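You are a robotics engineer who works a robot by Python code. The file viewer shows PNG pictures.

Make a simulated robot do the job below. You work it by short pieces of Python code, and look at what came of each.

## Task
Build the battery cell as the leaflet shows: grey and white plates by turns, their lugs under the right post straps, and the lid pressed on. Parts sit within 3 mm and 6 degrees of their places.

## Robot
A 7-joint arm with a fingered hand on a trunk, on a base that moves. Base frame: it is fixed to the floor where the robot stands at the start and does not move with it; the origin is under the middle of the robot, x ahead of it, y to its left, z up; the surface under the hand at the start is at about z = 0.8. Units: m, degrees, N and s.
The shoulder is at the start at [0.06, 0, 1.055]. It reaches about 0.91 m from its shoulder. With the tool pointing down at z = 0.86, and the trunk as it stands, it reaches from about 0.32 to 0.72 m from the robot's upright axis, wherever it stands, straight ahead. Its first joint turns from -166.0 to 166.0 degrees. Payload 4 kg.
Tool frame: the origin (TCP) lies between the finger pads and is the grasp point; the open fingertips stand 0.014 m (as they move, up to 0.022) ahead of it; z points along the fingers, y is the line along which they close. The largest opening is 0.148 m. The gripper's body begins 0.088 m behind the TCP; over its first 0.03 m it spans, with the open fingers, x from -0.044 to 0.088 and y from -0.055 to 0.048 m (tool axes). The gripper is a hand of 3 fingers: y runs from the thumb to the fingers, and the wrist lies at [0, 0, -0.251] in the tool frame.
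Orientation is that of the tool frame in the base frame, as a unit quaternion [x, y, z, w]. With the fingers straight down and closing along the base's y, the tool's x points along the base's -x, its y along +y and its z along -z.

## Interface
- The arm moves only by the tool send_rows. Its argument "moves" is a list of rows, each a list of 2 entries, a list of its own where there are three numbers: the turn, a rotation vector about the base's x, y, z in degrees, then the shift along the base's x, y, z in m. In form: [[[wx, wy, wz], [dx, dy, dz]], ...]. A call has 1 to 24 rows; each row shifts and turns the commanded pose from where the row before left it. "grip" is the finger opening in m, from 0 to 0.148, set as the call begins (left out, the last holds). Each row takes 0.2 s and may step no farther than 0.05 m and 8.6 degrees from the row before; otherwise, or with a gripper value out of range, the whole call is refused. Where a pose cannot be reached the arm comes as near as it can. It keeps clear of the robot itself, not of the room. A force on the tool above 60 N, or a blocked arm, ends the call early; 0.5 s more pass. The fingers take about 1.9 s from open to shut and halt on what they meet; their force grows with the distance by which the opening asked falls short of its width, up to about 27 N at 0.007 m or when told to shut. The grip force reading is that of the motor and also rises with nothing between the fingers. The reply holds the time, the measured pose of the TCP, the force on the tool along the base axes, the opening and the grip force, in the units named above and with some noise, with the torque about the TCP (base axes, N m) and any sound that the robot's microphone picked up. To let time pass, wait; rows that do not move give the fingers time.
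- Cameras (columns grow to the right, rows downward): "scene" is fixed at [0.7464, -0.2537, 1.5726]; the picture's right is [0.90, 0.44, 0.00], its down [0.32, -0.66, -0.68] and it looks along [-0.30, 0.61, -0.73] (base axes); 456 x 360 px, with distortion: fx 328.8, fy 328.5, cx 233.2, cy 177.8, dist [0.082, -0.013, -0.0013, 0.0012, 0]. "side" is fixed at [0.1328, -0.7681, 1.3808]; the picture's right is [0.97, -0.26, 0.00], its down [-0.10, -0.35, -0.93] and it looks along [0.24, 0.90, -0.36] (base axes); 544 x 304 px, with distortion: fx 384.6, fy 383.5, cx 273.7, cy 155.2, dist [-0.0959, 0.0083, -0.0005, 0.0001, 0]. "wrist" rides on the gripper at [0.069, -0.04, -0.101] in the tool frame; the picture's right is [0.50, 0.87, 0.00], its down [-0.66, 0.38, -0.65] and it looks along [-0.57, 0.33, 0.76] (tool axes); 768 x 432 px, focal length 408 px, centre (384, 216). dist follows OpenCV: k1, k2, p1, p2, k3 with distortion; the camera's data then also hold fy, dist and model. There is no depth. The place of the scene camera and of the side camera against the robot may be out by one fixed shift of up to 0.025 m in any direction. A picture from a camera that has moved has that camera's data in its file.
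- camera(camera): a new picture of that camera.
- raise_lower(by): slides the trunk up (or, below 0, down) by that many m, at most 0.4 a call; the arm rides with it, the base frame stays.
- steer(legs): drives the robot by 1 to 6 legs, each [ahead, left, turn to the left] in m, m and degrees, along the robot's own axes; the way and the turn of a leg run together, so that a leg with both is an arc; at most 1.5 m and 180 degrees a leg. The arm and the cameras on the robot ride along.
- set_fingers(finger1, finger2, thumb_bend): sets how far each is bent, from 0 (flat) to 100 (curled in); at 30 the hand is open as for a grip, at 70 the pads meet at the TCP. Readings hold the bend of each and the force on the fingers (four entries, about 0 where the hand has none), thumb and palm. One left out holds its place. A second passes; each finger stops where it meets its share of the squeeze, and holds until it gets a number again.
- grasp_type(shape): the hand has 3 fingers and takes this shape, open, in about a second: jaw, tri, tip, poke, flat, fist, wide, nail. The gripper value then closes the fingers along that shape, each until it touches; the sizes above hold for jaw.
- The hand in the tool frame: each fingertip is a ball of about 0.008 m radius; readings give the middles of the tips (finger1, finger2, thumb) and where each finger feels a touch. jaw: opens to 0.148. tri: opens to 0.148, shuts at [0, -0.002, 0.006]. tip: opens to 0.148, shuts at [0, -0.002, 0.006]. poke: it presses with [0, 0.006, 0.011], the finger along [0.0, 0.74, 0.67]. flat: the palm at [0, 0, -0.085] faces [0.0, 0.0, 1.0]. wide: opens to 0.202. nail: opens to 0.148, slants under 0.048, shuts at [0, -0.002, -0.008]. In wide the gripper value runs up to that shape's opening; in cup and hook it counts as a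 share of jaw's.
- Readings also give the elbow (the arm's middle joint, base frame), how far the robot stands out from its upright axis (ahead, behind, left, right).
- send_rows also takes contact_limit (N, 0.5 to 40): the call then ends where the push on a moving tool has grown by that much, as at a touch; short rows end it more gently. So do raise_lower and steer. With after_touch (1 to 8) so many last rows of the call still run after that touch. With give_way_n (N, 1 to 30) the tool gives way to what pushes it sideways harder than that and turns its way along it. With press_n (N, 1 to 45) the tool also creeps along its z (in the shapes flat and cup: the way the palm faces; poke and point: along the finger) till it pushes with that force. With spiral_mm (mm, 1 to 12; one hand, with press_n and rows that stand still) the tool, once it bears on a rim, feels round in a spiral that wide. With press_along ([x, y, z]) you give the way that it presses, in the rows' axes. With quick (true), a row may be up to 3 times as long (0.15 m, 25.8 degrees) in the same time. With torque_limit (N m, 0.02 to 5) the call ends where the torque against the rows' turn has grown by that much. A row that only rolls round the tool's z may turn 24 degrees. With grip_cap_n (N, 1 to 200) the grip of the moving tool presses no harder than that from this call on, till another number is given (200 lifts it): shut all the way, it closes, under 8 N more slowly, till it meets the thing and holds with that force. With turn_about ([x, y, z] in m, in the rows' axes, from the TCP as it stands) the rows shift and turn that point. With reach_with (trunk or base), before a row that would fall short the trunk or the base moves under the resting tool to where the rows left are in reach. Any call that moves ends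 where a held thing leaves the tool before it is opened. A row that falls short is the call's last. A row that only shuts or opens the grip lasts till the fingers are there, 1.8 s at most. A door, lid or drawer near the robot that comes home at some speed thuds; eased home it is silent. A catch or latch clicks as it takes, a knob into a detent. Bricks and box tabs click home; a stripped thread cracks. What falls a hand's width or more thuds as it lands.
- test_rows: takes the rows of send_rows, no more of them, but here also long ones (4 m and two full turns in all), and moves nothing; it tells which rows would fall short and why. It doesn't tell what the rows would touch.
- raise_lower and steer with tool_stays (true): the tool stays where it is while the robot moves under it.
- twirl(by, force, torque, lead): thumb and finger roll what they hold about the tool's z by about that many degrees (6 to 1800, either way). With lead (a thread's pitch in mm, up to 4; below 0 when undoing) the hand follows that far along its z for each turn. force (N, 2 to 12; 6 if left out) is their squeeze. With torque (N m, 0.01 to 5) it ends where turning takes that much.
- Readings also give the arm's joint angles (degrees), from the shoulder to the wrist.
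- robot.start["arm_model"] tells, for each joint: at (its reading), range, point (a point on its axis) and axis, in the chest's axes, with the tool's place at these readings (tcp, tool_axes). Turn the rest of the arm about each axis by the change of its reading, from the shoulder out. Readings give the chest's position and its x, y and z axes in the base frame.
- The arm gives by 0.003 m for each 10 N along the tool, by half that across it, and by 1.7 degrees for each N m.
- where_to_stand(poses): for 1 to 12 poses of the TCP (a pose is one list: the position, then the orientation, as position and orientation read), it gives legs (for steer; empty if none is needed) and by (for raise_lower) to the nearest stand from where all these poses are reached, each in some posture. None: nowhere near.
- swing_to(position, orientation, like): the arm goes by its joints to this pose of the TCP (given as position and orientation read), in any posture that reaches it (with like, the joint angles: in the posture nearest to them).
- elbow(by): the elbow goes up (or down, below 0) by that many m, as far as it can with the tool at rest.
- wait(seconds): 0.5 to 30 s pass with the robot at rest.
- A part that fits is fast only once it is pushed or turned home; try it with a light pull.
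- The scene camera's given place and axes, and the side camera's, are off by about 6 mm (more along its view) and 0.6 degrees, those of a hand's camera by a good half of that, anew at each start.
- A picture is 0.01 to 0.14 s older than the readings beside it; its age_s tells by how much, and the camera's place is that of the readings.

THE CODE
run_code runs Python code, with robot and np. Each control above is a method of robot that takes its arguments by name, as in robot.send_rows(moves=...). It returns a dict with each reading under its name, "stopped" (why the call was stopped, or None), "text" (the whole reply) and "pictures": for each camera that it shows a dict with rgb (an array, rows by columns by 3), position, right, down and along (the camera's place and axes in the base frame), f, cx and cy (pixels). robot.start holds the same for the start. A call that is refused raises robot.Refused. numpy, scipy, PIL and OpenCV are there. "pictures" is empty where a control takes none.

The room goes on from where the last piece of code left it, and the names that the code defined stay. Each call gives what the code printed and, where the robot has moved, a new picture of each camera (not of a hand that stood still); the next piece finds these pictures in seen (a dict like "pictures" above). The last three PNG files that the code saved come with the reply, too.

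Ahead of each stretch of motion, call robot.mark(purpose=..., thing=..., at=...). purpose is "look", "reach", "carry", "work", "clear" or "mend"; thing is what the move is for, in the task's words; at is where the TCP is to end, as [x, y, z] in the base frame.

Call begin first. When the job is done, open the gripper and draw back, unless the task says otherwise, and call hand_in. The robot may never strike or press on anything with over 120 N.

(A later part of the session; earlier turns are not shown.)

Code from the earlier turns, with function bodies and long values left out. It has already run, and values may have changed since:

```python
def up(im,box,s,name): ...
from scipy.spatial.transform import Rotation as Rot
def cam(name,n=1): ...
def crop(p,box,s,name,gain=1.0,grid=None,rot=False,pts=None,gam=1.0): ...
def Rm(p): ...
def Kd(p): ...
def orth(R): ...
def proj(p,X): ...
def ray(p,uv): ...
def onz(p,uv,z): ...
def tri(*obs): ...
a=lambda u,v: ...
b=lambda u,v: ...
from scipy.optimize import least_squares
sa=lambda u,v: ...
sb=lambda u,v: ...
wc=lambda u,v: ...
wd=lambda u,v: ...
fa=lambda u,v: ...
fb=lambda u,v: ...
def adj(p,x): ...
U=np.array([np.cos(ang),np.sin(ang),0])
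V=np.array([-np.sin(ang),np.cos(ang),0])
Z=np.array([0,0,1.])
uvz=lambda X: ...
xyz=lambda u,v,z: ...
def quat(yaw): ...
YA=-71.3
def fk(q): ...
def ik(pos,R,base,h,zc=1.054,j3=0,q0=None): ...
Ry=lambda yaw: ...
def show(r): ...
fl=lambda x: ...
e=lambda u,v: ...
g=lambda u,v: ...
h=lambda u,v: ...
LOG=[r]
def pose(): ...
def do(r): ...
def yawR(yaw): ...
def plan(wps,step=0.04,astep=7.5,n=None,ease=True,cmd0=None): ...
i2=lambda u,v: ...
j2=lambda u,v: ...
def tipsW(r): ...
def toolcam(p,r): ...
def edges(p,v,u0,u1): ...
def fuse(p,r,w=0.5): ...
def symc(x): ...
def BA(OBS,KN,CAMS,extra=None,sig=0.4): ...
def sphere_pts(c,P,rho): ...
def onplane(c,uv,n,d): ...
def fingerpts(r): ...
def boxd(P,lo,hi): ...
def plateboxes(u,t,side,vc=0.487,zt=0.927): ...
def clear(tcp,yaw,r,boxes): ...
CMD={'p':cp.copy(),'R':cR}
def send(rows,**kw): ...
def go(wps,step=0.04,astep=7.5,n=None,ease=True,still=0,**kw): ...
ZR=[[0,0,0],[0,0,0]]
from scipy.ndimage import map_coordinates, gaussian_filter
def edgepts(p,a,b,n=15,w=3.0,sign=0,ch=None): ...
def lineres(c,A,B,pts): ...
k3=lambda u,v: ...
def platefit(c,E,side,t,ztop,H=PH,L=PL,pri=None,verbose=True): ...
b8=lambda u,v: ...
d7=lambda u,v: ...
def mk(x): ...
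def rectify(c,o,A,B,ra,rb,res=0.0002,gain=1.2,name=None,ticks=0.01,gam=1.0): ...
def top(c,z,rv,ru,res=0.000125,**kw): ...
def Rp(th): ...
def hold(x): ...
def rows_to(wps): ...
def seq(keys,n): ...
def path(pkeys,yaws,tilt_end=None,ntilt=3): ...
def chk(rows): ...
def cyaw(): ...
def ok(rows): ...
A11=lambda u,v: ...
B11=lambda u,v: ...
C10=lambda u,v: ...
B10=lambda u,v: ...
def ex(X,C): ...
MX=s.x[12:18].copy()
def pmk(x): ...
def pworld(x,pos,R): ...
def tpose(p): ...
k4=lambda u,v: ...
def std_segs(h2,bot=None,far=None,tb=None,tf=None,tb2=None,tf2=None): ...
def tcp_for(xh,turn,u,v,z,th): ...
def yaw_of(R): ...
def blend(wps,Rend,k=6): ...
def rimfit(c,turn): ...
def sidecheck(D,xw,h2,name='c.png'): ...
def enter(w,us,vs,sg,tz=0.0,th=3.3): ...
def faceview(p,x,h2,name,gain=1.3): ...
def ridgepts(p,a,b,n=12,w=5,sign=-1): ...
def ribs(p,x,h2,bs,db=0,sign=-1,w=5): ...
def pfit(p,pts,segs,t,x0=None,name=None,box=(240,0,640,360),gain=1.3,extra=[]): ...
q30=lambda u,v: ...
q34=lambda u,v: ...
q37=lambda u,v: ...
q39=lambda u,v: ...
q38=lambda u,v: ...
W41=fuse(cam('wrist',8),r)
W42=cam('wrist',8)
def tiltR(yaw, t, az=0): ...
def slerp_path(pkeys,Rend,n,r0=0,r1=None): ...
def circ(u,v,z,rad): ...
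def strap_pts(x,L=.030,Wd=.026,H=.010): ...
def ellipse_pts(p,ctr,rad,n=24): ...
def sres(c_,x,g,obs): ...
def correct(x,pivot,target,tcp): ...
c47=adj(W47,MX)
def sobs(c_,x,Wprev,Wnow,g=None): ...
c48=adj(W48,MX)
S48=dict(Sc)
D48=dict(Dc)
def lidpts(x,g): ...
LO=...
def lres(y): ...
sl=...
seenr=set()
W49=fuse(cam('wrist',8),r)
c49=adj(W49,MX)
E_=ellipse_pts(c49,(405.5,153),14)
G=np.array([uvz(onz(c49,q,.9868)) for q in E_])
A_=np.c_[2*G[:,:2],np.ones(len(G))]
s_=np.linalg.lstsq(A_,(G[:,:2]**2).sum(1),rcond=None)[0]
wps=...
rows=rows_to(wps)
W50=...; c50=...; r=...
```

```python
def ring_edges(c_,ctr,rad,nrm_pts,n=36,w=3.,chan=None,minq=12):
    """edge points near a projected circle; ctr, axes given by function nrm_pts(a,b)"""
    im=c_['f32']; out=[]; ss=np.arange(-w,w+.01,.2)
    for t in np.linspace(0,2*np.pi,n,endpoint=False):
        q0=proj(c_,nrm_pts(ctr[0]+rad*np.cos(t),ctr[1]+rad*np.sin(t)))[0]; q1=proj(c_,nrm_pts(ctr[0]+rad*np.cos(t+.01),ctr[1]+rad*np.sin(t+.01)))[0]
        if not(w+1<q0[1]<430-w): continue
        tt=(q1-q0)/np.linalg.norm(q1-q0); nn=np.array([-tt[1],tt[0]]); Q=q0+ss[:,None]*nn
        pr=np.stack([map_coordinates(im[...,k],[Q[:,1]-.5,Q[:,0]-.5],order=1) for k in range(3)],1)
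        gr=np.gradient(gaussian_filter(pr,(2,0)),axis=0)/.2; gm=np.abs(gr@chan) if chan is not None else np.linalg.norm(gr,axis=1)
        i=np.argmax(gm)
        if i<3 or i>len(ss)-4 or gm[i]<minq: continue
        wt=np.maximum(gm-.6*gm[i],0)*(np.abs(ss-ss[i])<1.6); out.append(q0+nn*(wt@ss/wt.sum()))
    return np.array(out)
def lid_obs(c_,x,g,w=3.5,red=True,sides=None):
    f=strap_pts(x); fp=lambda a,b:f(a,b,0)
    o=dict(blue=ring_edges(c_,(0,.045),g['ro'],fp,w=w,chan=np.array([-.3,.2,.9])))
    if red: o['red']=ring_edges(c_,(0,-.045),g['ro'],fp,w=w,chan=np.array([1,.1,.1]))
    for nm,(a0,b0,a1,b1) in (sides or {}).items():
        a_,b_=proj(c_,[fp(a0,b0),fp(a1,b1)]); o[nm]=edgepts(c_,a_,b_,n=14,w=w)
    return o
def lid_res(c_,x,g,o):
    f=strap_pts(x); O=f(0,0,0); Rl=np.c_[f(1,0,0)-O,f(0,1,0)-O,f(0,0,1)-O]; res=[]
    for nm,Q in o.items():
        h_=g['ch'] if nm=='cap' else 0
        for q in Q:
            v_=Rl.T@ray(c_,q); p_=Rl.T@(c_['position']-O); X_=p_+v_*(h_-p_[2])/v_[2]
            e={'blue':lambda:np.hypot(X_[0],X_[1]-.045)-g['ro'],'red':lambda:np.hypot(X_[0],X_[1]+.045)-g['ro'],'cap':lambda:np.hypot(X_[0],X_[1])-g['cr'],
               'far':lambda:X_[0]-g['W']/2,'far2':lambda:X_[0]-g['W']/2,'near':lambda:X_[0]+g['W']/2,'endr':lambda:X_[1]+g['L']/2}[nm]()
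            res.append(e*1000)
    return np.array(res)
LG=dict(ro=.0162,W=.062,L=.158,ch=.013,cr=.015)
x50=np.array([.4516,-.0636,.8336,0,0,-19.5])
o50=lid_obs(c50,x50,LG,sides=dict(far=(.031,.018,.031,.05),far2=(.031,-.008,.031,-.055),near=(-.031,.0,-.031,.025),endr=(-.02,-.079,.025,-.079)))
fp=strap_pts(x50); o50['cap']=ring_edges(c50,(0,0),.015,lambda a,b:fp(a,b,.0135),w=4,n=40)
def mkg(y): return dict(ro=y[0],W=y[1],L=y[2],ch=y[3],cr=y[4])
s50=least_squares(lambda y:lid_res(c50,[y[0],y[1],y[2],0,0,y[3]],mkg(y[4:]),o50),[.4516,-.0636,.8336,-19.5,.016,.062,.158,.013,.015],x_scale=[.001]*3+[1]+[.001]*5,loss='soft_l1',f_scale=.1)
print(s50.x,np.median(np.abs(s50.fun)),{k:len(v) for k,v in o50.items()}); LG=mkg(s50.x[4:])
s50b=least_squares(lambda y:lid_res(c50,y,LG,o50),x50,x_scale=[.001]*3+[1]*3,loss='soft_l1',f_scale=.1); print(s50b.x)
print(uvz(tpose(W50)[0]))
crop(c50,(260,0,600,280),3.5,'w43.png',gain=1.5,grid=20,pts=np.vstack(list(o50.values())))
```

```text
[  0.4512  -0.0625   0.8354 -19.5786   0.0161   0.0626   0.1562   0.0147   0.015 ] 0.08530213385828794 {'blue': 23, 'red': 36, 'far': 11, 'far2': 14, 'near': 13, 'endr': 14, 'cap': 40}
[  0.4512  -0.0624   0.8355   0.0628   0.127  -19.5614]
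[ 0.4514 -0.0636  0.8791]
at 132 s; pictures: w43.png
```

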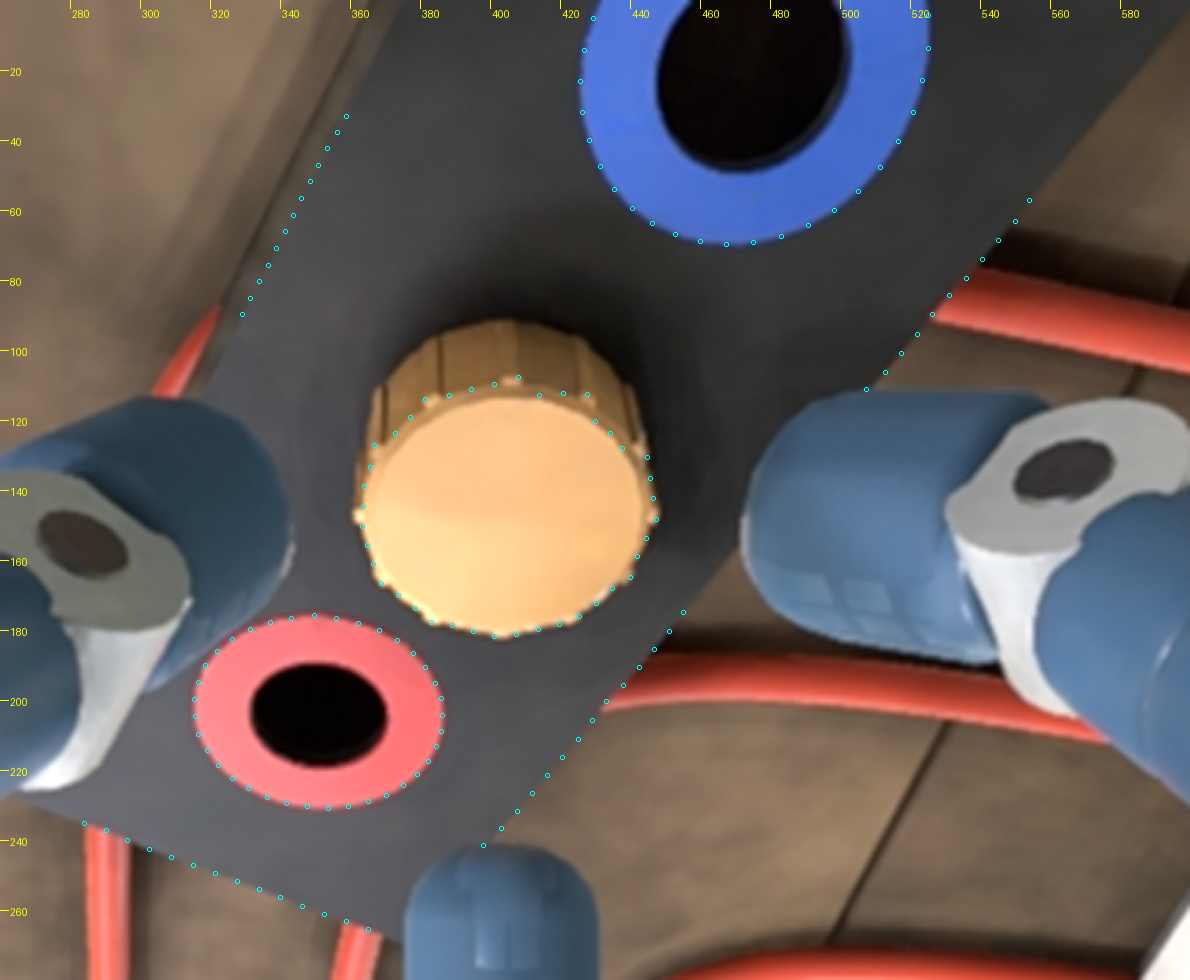

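```python
rows=[[[0,0,0],fl(xyz(-.0002,.0011,-.012))],[[0,0,0],[0,0,-.011]],[[0,0,0],[0,0,-.0055]]]
r=send(rows,contact_limit=4)
W51=fuse(cam('wrist',8),r); c51=adj(W51,MX)
x51=np.r_[s50b.x[:3],0,0,s50b.x[5]]
o51=lid_obs(c51,x51,LG,w=6,red=False,sides=dict(far=(.0313,.02,.0313,.05),near=(-.0313,.015,-.0313,.04)))
crop(c51,(260,0,680,330),2.8,'w43.png',gain=1.5,grid=20,pts=np.vstack(list(o51.values())))
s51=least_squares(lambda y:lid_res(c51,[y[0],y[1],y[2],0,0,y[3]],LG,o51),[.4512,-.0625,.8354,-19.5],x_scale=[.001]*3+[1],loss='soft_l1',f_scale=.1); print(s51.x,np.median(np.abs(s51.fun)), uvz(tpose(W51)[0]))
```

```text
stopped None; time 133.6; position [0.4465, 0.0868, 0.8501]; orientation [0.714, 0.7, 0.002, 0.003]; ft_force [-0.8, 0.1, -0.3]; moment [-0.04, 0.0, 0.0]; finger_gap 0.0468; grasp_force 0.1; finger forces [0.1, 0.0, 0.1, 0.0, 0.0, 0.1]; fingertips [[0.0275, 0.015, 0.0058], [-0.0267, 0.0162, 0.0062], [0.0003, -0.031, 0.0056]]; joint angles [33.9, 37.9, -29.3, 102.3, 25.0, 45.9, -49.3]; robot x, y, heading [-0.0123, 0.3005, 25.4]; trunk travel left (down, up) [-0.491, 0.099]; 
uvz [ 0.4508 -0.0609  0.8501] yaw -91.13 z [ 0.0062 -0.0037 -1.    ]
["joints allow a turn about the tool's z of: [250.0, -190.0]"]
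cmd [ 0.4511 -0.0622  0.8515] err mm [-0.3  1.3 -1.4] deg [-0.21 -0.36 -0.03] bend [58.0, 58.0, 57.0]
[  0.4511  -0.0623   0.835  -19.8529] 0.08142285861693736 [ 0.451  -0.0611  0.8498]
at 134 s; pictures: scene, wrist, side, w43.png
```

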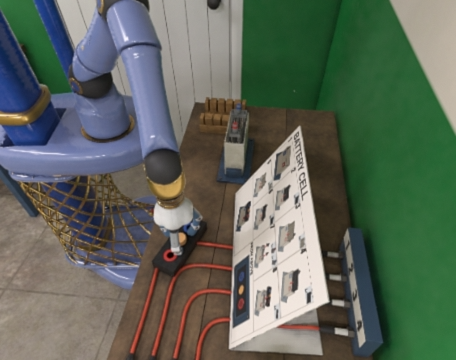

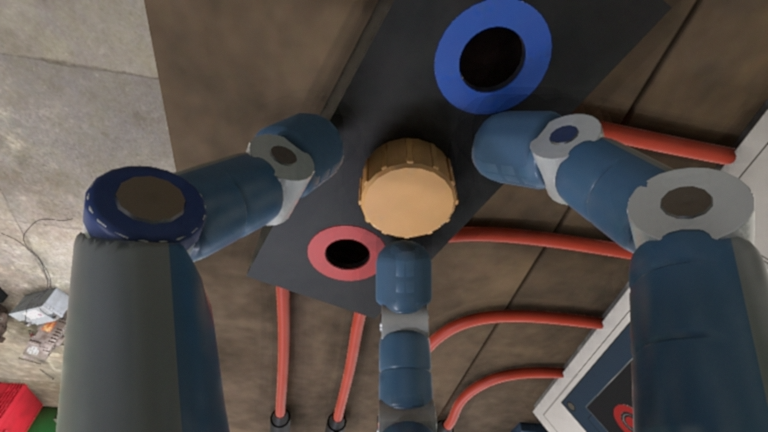

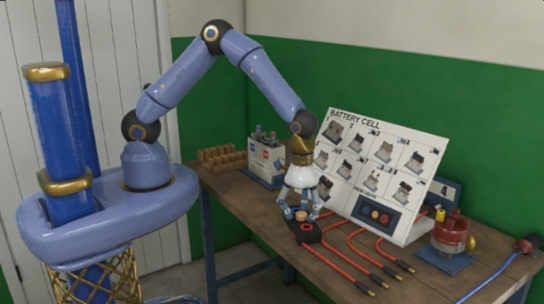

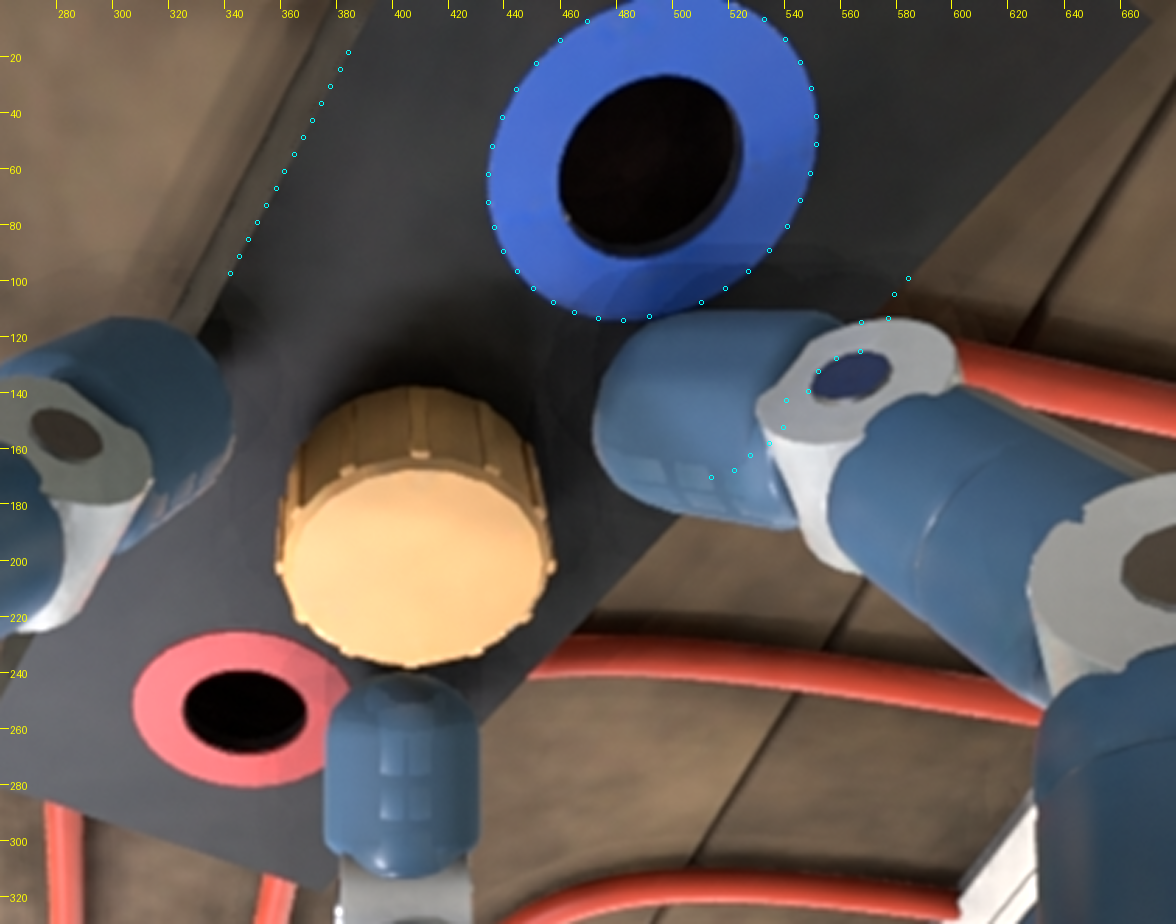

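```python
r=send([ZR,ZR],grip=0,grip_cap_n=24)
W52=fuse(cam('wrist',8),r); c52=adj(W52,MX)
SID=dict(far=(.0313,.052,.0313,.074),near=(-.0313,.012,-.0313,.04),endr=(-.026,-.0781,.02,-.0781))
def lidfit(c_,x0,w=7,show=None):
    x=np.array(x0,float)
    for w_ in (w,2.5):
        o=lid_obs(c_,x,LG,w=w_,sides=SID)
        s=least_squares(lambda y:lid_res(c_,y,LG,o),x,x_scale=[.001]*3+[1]*3,loss='cauchy',f_scale=.15); x=s.x
    if show: crop(c_,(230,0,680,330),2.6,show,gain=1.5,grid=20,pts=np.vstack(list(o.values())))
    print('lid',x.round(4),'res',np.median(np.abs(s.fun)).round(3)); return x
x52=lidfit(c52,[.451,-.0615,.835,0,0,-19.7],show='w43.png'); print(uvz(tpose(W52)[0]))
```

```text
stopped None; time 135.4; position [0.4465, 0.0867, 0.8502]; orientation [0.714, 0.7, 0.001, 0.003]; ft_force [0.3, -0.5, -0.4]; moment [0.02, -0.02, -0.02]; finger_gap 0.025; grasp_force 16.6; finger forces [15.1, 15.1, 0.1, 0.0, 14.8, 0.0]; fingertips [[0.0169, 0.0101, 0.0051], [-0.0185, 0.0116, 0.0051], [-0.0007, -0.0185, 0.0053]]; joint angles [33.9, 37.9, -29.3, 102.3, 25.0, 45.9, -49.3]; robot x, y, heading [-0.0123, 0.3005, 25.4]; trunk travel left (down, up) [-0.491, 0.099]; 
uvz [ 0.4507 -0.061   0.8502] yaw -91.13 z [ 0.0044 -0.0045 -1.    ]
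['mean force: [-0.08, 0.06, 0.26]', 'touch: [[0.0122, 0.0064, 0.0048], [-0.0138, 0.0081, 0.0046], [-0.0009, -0.0137, 0.005]]', "joints allow a turn about the tool's z of: [250.0, -190.0]"]
cmd [ 0.4511 -0.0622  0.8515] err mm [-0.4  1.2 -1.3] deg [-0.26 -0.25 -0.03] bend [64.0, 63.0, 63.0]
lid [  0.4513  -0.0629   0.8353  -0.0274  -0.2319 -18.5258] res 0.056
[ 0.451  -0.0612  0.8499]
at 135 s; pictures: scene, wrist, side, w43.png
```

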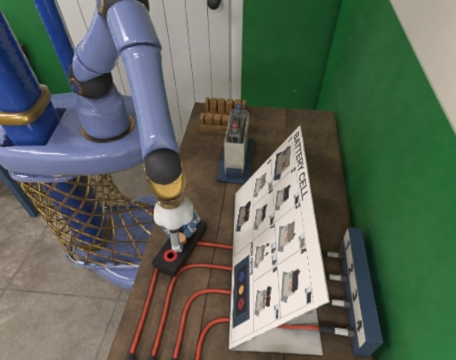

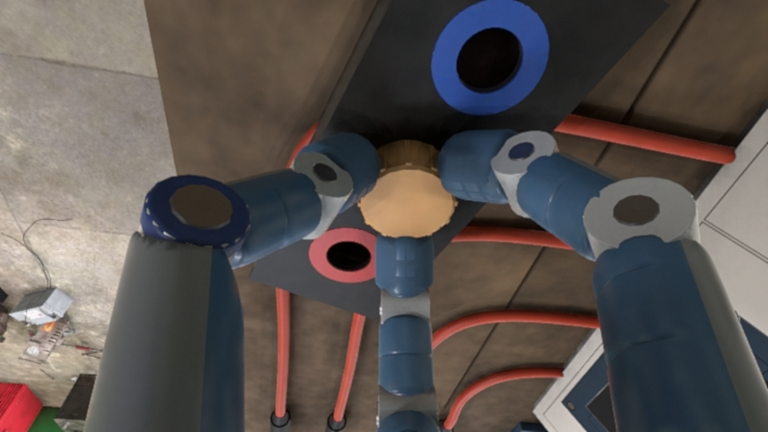

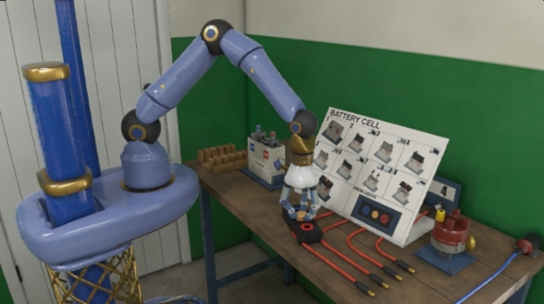

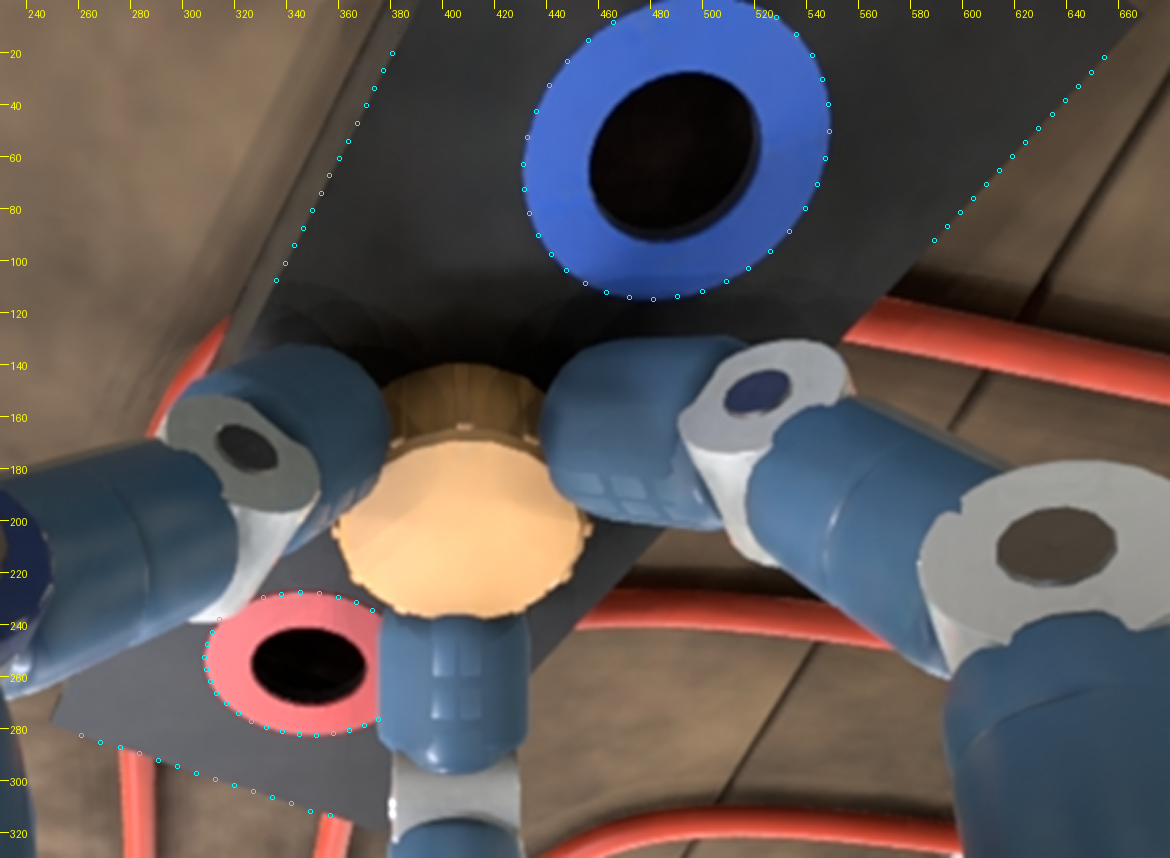

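```python
robot.mark(purpose='carry',thing='lid',at=fl(xyz(.558,.2825,.982)))
RL=Rot.from_rotvec(Z*np.radians(18.6))*Rot.from_rotvec(V*np.radians(.2))*CMD['R']
wps=slerp_path([(1,(.4511,-.0622,.864)),(2,(.453,-.058,.895)),(4,(.468,-.022,.972)),(6,(.493,.048,1.030)),(8,(.522,.135,1.060)),(10,(.547,.222,1.064)),(11,(.554,.258,1.061)),(12,(.5572,.277,1.055)),(13,(.5576,.2822,1.0475))],RL,13,1,11)
rows=rows_to(wps)
if ok(rows) and max(np.linalg.norm(d) for w_,d in rows)<.05:
    r=send(rows)
    W53=fuse(cam('wrist',8),r); c53=adj(W53,MX); pt=uvz(tpose(W53)[0]); print(pt)
    x53=lidfit(c53,[pt[0]+.0008,pt[1]-.0015,pt[2]-.0146,0,0,0],show='w43.png')
```

```text
0.0486 2.31 13 every row is in reach
stopped None; time 138.5; position [0.4382, 0.448, 1.0476]; orientation [0.594, 0.804, 0.001, 0.0]; ft_force [-0.2, 0.2, -0.5]; moment [0.02, 0.01, -0.01]; finger_gap 0.0258; grasp_force 23.3; finger forces [20.4, 21.9, 0.0, 0.0, 22.5, 0.1]; fingertips [[0.0166, 0.0091, 0.0048], [-0.0185, 0.0116, 0.0051], [0.0, -0.0183, 0.0045]]; joint angles [-7.6, 11.2, -18.2, 100.3, 3.7, 69.0, -3.5]; robot x, y, heading [-0.0123, 0.3005, 25.4]; trunk travel left (down, up) [-0.491, 0.099]; 
uvz [0.5587 0.2839 1.0476] yaw -72.91 z [ 0.0016  0.0011 -1.    ]
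['touch: [[0.0135, 0.0061, 0.0053], [-0.0142, 0.0078, 0.0055], [-0.0008, -0.0144, 0.0056]]', "joints allow a turn about the tool's z of: [180.0, -170.0]"]
cmd [0.5576 0.2822 1.0475] err mm [1.1 1.7 0.1] deg [ 0.13 -0.28 -0.41] bend [64.0, 63.0, 63.0]
[0.5595 0.2845 1.0463]
lid [ 0.5604  0.2829  1.0322 -0.0881  0.468   0.1925] res 0.075
at 138 s; pictures: scene, wrist, side, w43.png
```

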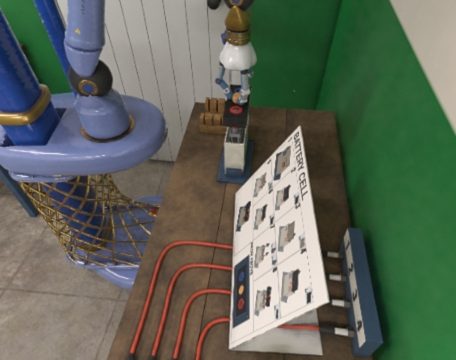

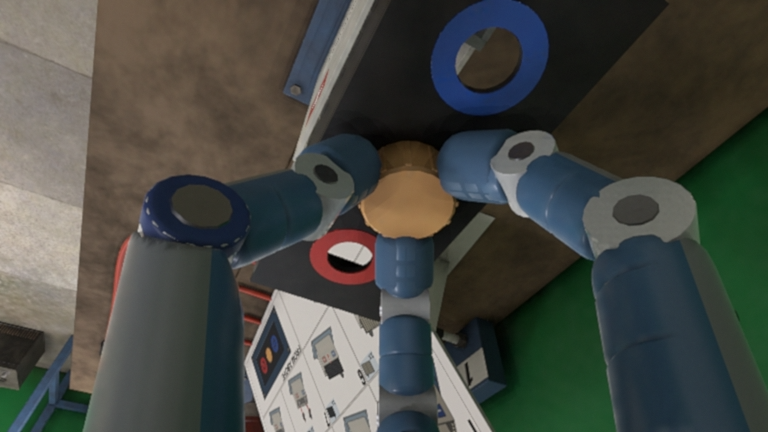

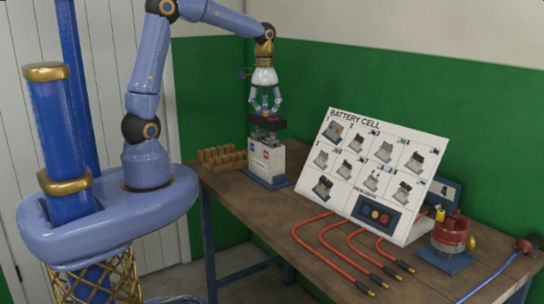

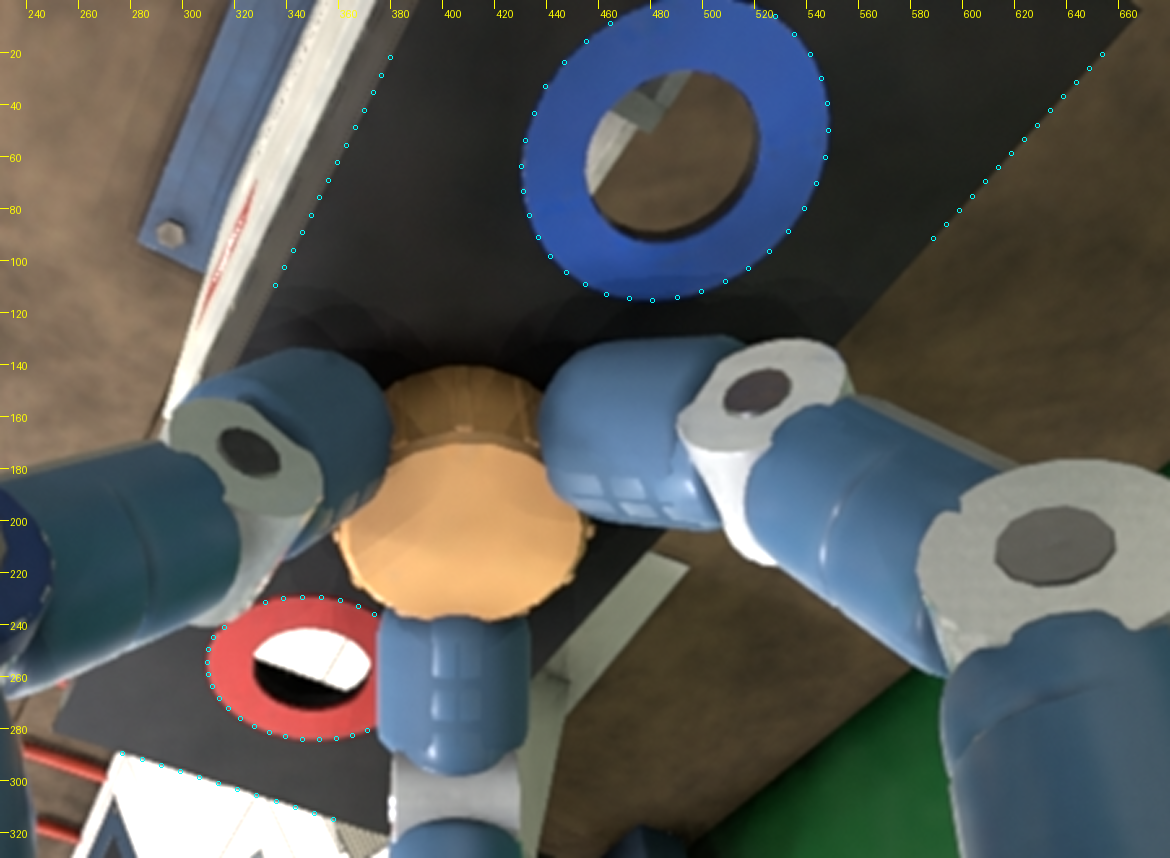

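```python
for c_,q in ((c53,(295.5,89.8)),(c49,(277,37)),(c48,(267,56.5)),(c47,(270,46.5))):
    print(uvz(onz(c_,q,.811)))
print('strap corner',uvz(onz(c53,(481,50.5),.9585)))
w_=-V*.4+U*.05-Z*.15
rows=[[fl(w_),fl(xyz(-.0022,-.0014,-.008))],[[0,0,0],[0,0,-.012]],[[0,0,0],[0,0,-.010]],[[0,0,0],[0,0,-.006]]]
r=send(rows,contact_limit=4)
W54=fuse(cam('wrist',8),r); c54=adj(W54,MX); pt=uvz(tpose(W54)[0]); print(pt)
x54=lidfit(c54,[pt[0]+.0008,pt[1]-.0015,pt[2]-.0146,0,0,0],show='w43.png')
top(c54,.987,(.35,.21),(.59,.53),name='t43.png',res=.00012,gain=2.2,ticks=.005)
```

```text
[0.5185 0.185  0.811 ]
[0.5175 0.1849 0.811 ]
[0.5169 0.1833 0.811 ]
[0.5171 0.183  0.811 ]
strap corner [0.5835 0.3155 0.9585]
stopped None; time 140.4; position [0.4361, 0.4453, 1.01]; orientation [0.595, 0.804, 0.005, 0.002]; ft_force [0.0, 0.4, -0.2]; moment [-0.01, 0.01, -0.02]; finger_gap 0.0257; grasp_force 24.2; finger forces [20.8, 22.8, 0.0, 0.0, 23.5, 0.0]; fingertips [[0.0166, 0.0091, 0.0048], [-0.0176, 0.0105, 0.0044], [0.0, -0.0183, 0.0045]]; joint angles [-7.1, 12.4, -18.0, 105.4, 4.5, 62.3, -4.4]; robot x, y, heading [-0.0123, 0.3005, 25.4]; trunk travel left (down, up) [-0.491, 0.099]; 
uvz [0.5558 0.282  1.01  ] yaw -73.01 z [ 0.0105  0.0024 -0.9999]
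['touch: [[0.0118, 0.0066, 0.0054], [-0.0143, 0.0078, 0.0058], [-0.0013, -0.0139, 0.0059]]', "joints allow a turn about the tool's z of: [230.0, -170.0]"]
cmd [0.5554 0.2808 1.0115] err mm [ 0.4  1.2 -1.5] deg [ 0.16 -0.39 -0.36] bend [65.0, 63.0, 63.0]
[0.5567 0.2822 1.01  ]
lid [ 0.5575  0.2805  0.9959 -0.078  -0.2005 -0.2057] res 0.074
at 140 s; pictures: scene, wrist, side, w43.png, t43.png
```

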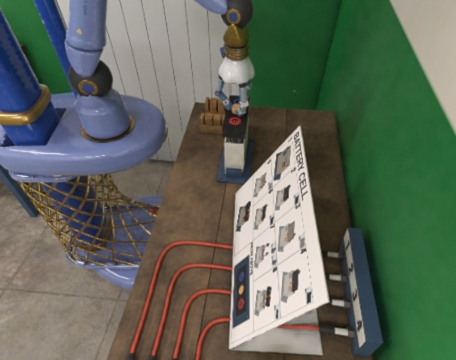

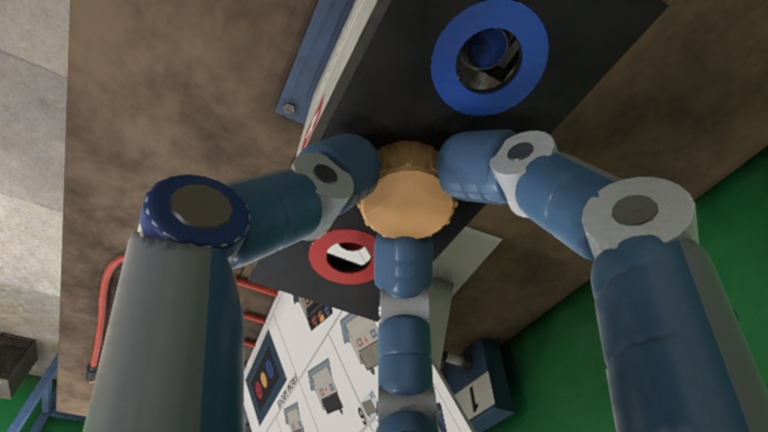

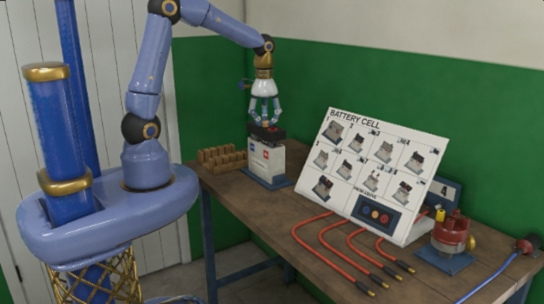

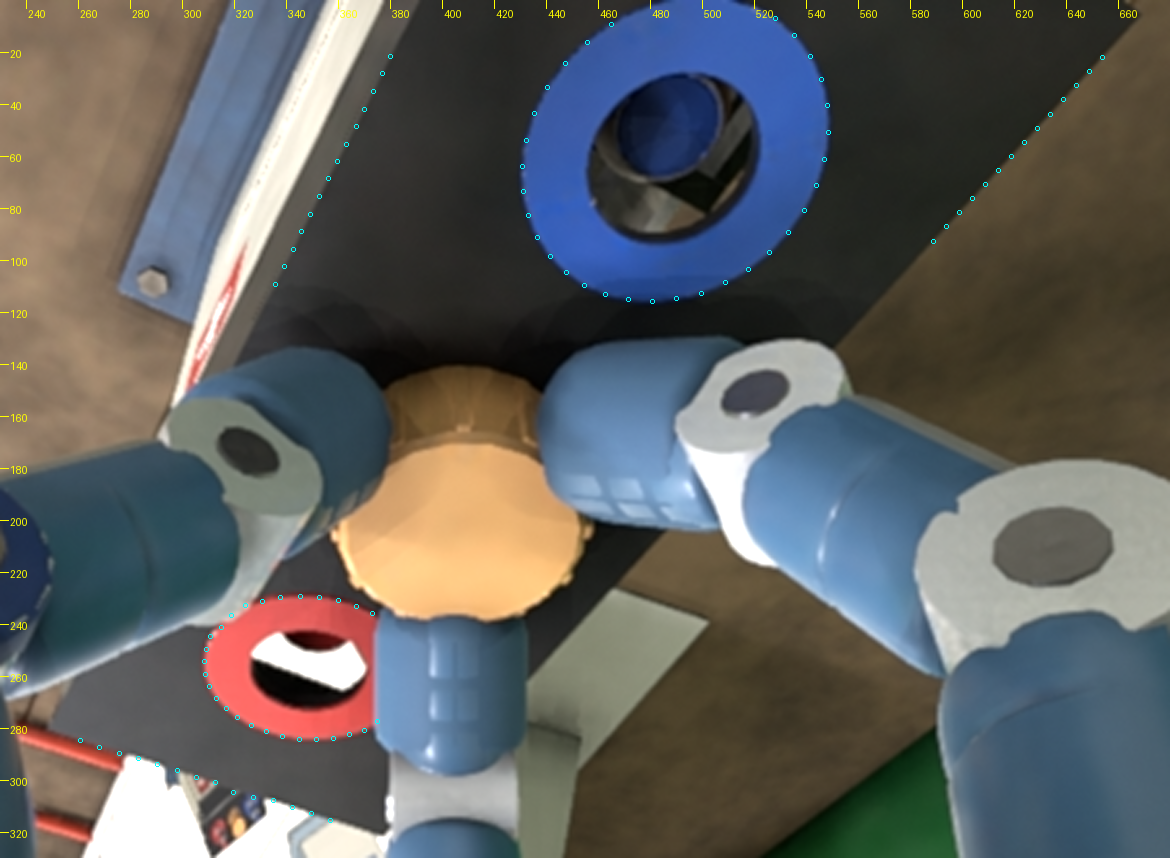

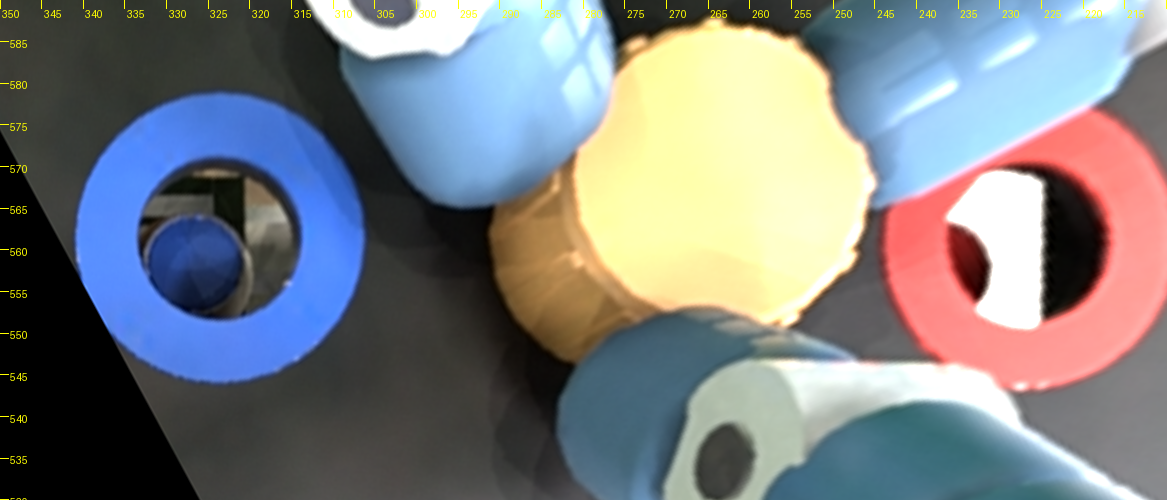

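```python
rows=[[fl(Z*.25+V*.15),fl(xyz(.0008,.0011,-.003))]]+[[[0,0,0],[0,0,-.005]]]*6
r=send(rows,contact_limit=5)
print(r['text'])
W55=fuse(cam('wrist',8),r); c55=adj(W55,MX); pt=uvz(tpose(W55)[0]); print(pt)
x55=lidfit(c55,[pt[0]+.0008,pt[1]-.0015,pt[2]-.0146,0,0,0],show='w43.png')
top(c55,.987,(.35,.21),(.59,.53),name='t43.png',res=.00012,gain=2.2,ticks=.005)
```

```text
stopped stopped in row 7: the force on the tool changed by as much as was asked; the commanded pose now lies on the row's line, as far along as the tool got; time 142.6; position [0.4369, 0.4466, 0.9797]; orientation [0.591, 0.807, 0.005, 0.001]; ft_force [0.6, 0.2, 1.6]; moment [0.01, 0.03, 0.02]; finger_gap 0.0257; grasp_force 24.3; finger forces [21.2, 23.4, 0.1, 0.0, 23.6, 0.0]; fingertips [[0.0166, 0.0091, 0.0048], [-0.0176, 0.0105, 0.0044], [0.0, -0.0183, 0.0045]]; joint angles [-9.5, 15.1, -20.9, 108.2, 6.5, 57.3, -6.5]; robot x, y, heading [-0.0123, 0.3005, 25.4]; trunk travel left (down, up) [-0.491, 0.099]; 
uvz [0.557  0.2829 0.9797] yaw -72.43 z [ 0.0093  0.0041 -0.9999]
['touch: [[0.0126, 0.0072, 0.0052], [-0.015, 0.008, 0.0044], [-0.001, -0.0139, 0.0049]]', "joints allow a turn about the tool's z of: [230.0, -170.0]", "stopped in row 7: the force on the tool changed by as much as was asked; the commanded pose now lies on the row's line, as far along as the tool got"]
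cmd [0.557  0.2829 0.9797] err mm [0. 0. 0.] deg [0. 0. 0.] bend [65.0, 63.0, 63.0]
time: 142.6
position: [0.4369, 0.4466, 0.9797]
orientation: [0.591, 0.807, 0.005, 0.001]
ft_force: [0.6, 0.2, 1.6]
moment: [0.01, 0.03, 0.02]
finger_gap: 0.0257
grasp_force: 24.3
shape: jaw
bend: [65.0, 63.0, 63.0]
finger forces: [21.2, 23.4, 0.1, 0.0, 23.6, 0.0]
fingertips: [[0.0166, 0.0091, 0.0048], [-0.0176, 0.0105, 0.0044], [0.0, -0.0183, 0.0045]]
touch: [[0.0126, 0.0072, 0.0052], [-0.015, 0.008, 0.0044], [-0.001, -0.0139, 0.0049]]
joint angles: [-9.5, 15.1, -20.9, 108.2, 6.5, 57.3, -6.5]
elbow: [0.1501, 0.3828, 1.371]
joints allow a turn about the tool's z of: [230.0, -170.0]
trunk travel left (down, up): [-0.491, 0.099]
robot x, y, heading: [-0.0123, 0.3005, 25.4]
stands out: [0.518, 0.332, 0.335, 0.313]
chest position: [-0.0131, 0.3016, 1.055]
chest axes: [[0.9046, 0.4262, -0.0001], [-0.4262, 0.9046, -0.0001], [0.0, 0.0001, 1.0]]
stopped in row 7: the force on the tool changed by as much as was asked; the commanded pose now lies on the row's line, as far along as the tool got
[0.5576 0.2829 0.9795]
lid [0.5584 0.2812 0.9653 0.1673 0.1994 0.2584] res 0.066
at 143 s; pictures: scene, wrist, side, w43.png, t43.png
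```

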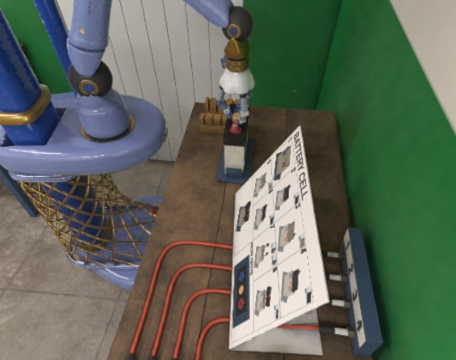

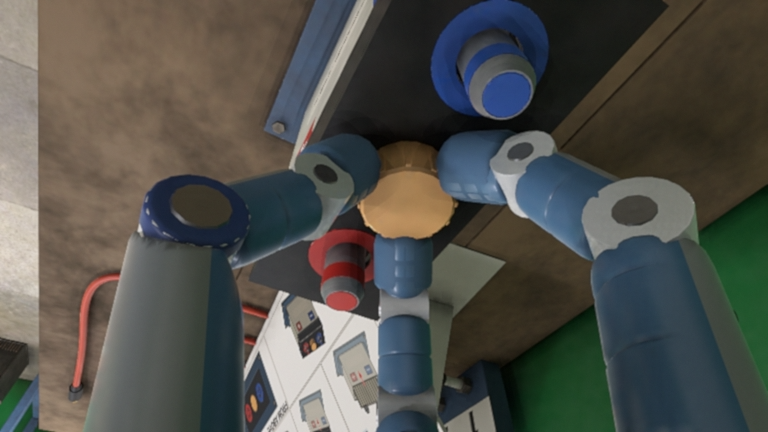

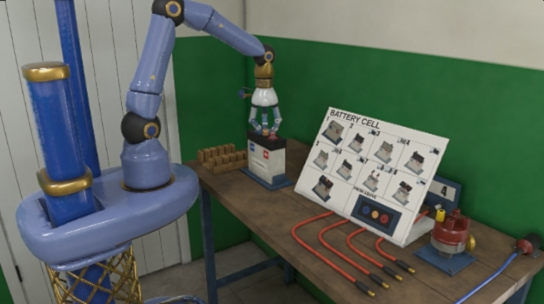

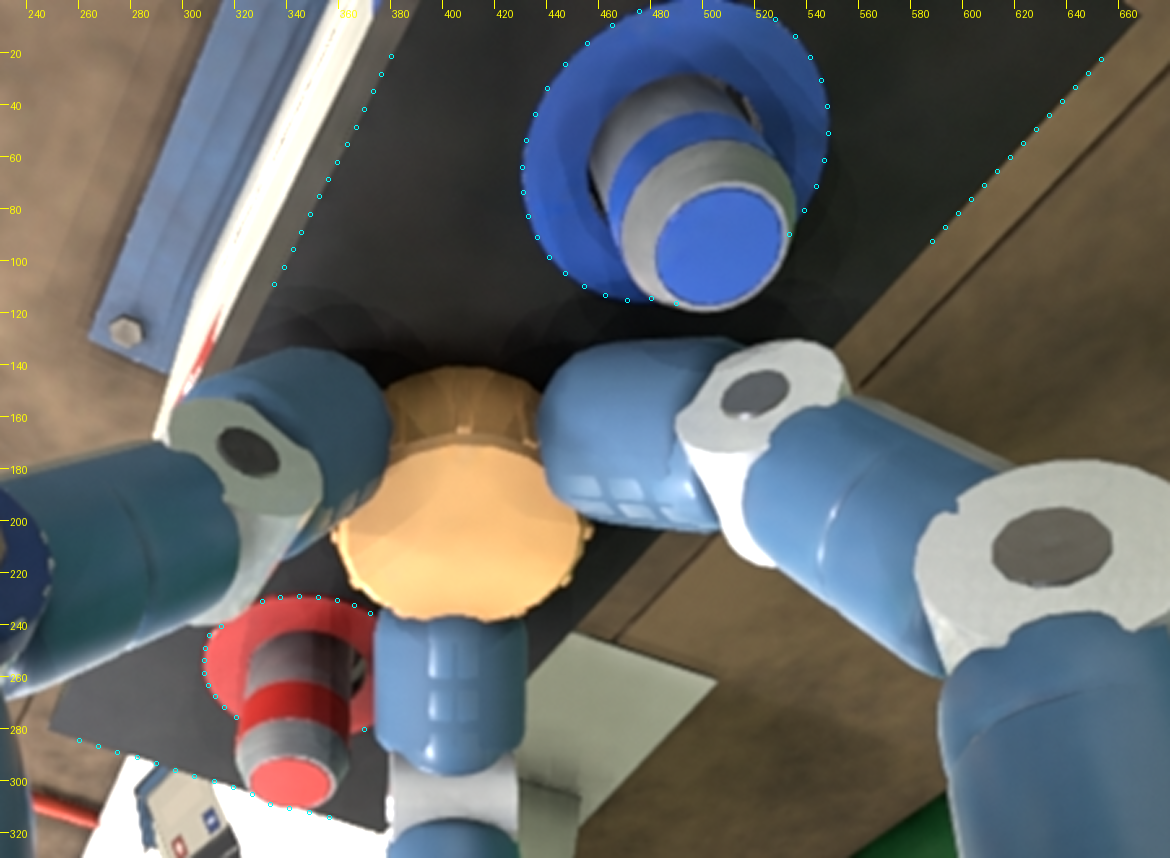

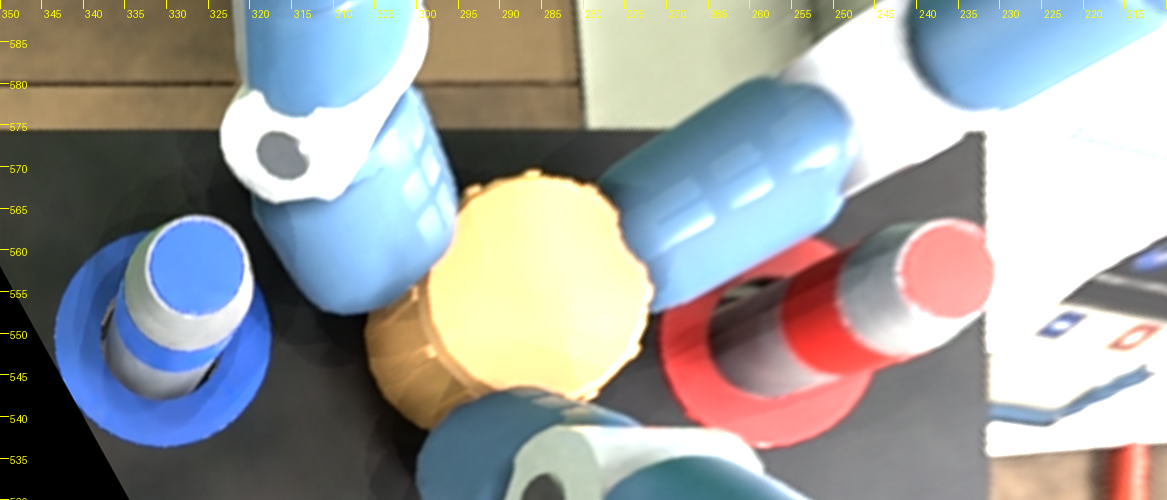

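```python
robot.mark(purpose='work',thing='lid',at=fl(xyz(.557,.2829,.976)))
r=robot.send_rows(moves=[ZR]*7,press_n=32); do(r)
print(r['text'])
W56=fuse(cam('wrist',8),r); c56=adj(W56,MX); pt=uvz(tpose(W56)[0]); print(pt)
x56=lidfit(c56,[pt[0]+.0008,pt[1]-.0015,pt[2]-.0140,0,0,0],show='w43.png')
top(c56,.987,(.35,.21),(.59,.53),name='t43.png',res=.00012,gain=2.2,ticks=.005)
```

```text
stopped None; time 144.1; position [0.4357, 0.4462, 0.9771]; orientation [0.59, 0.807, 0.007, 0.003]; ft_force [0.2, 0.7, 31.0]; moment [-0.04, 0.03, -0.02]; finger_gap 0.0284; grasp_force 24.0; finger forces [27.5, 26.3, 0.0, 0.0, 27.7, 0.0]; fingertips [[0.0158, 0.01, 0.0036], [-0.0171, 0.0113, 0.0047], [0.0001, -0.017, 0.0039]]; joint angles [-9.4, 15.2, -20.8, 108.7, 6.6, 56.4, -6.6]; robot x, y, heading [-0.0123, 0.3005, 25.4]; trunk travel left (down, up) [-0.491, 0.099]; 
uvz [0.5558 0.283  0.9771] yaw -72.34 z [ 0.0149  0.0031 -0.9999]
['mean force: [-0.28, 0.31, 24.17]', 'touch: [[0.0114, 0.0079, 0.0037], [-0.0147, 0.0086, 0.004], [-0.0014, -0.013, 0.0041]]', "joints allow a turn about the tool's z of: [230.0, -180.0]", 'heard: snap']
time: 144.1
position: [0.4357, 0.4462, 0.9771]
orientation: [0.59, 0.807, 0.007, 0.003]
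ft_force: [0.2, 0.7, 31.0]
mean force: [-0.28, 0.31, 24.17]
moment: [-0.04, 0.03, -0.02]
finger_gap: 0.0284
grasp_force: 24.0
shape: jaw
bend: [65.0, 63.0, 63.0]
finger forces: [27.5, 26.3, 0.0, 0.0, 27.7, 0.0]
fingertips: [[0.0158, 0.01, 0.0036], [-0.0171, 0.0113, 0.0047], [0.0001, -0.017, 0.0039]]
touch: [[0.0114, 0.0079, 0.0037], [-0.0147, 0.0086, 0.004], [-0.0014, -0.013, 0.0041]]
joint angles: [-9.4, 15.2, -20.8, 108.7, 6.6, 56.4, -6.6]
elbow: [0.1502, 0.3854, 1.3723]
joints allow a turn about the tool's z of: [230.0, -180.0]
trunk travel left (down, up): [-0.491, 0.099]
robot x, y, heading: [-0.0123, 0.3005, 25.4]
stands out: [0.516, 0.332, 0.336, 0.313]
chest position: [-0.0131, 0.3008, 1.0554]
chest axes: [[0.9046, 0.4262, 0.0016], [-0.4262, 0.9046, -0.0003], [-0.0016, -0.0004, 1.0]]
heard: snap
[0.5564 0.2832 0.9772]
lid [0.558  0.2812 0.9653 0.1914 0.3061 0.2312] res 0.077
at 144 s; pictures: scene, wrist, side, w43.png, t43.png
```

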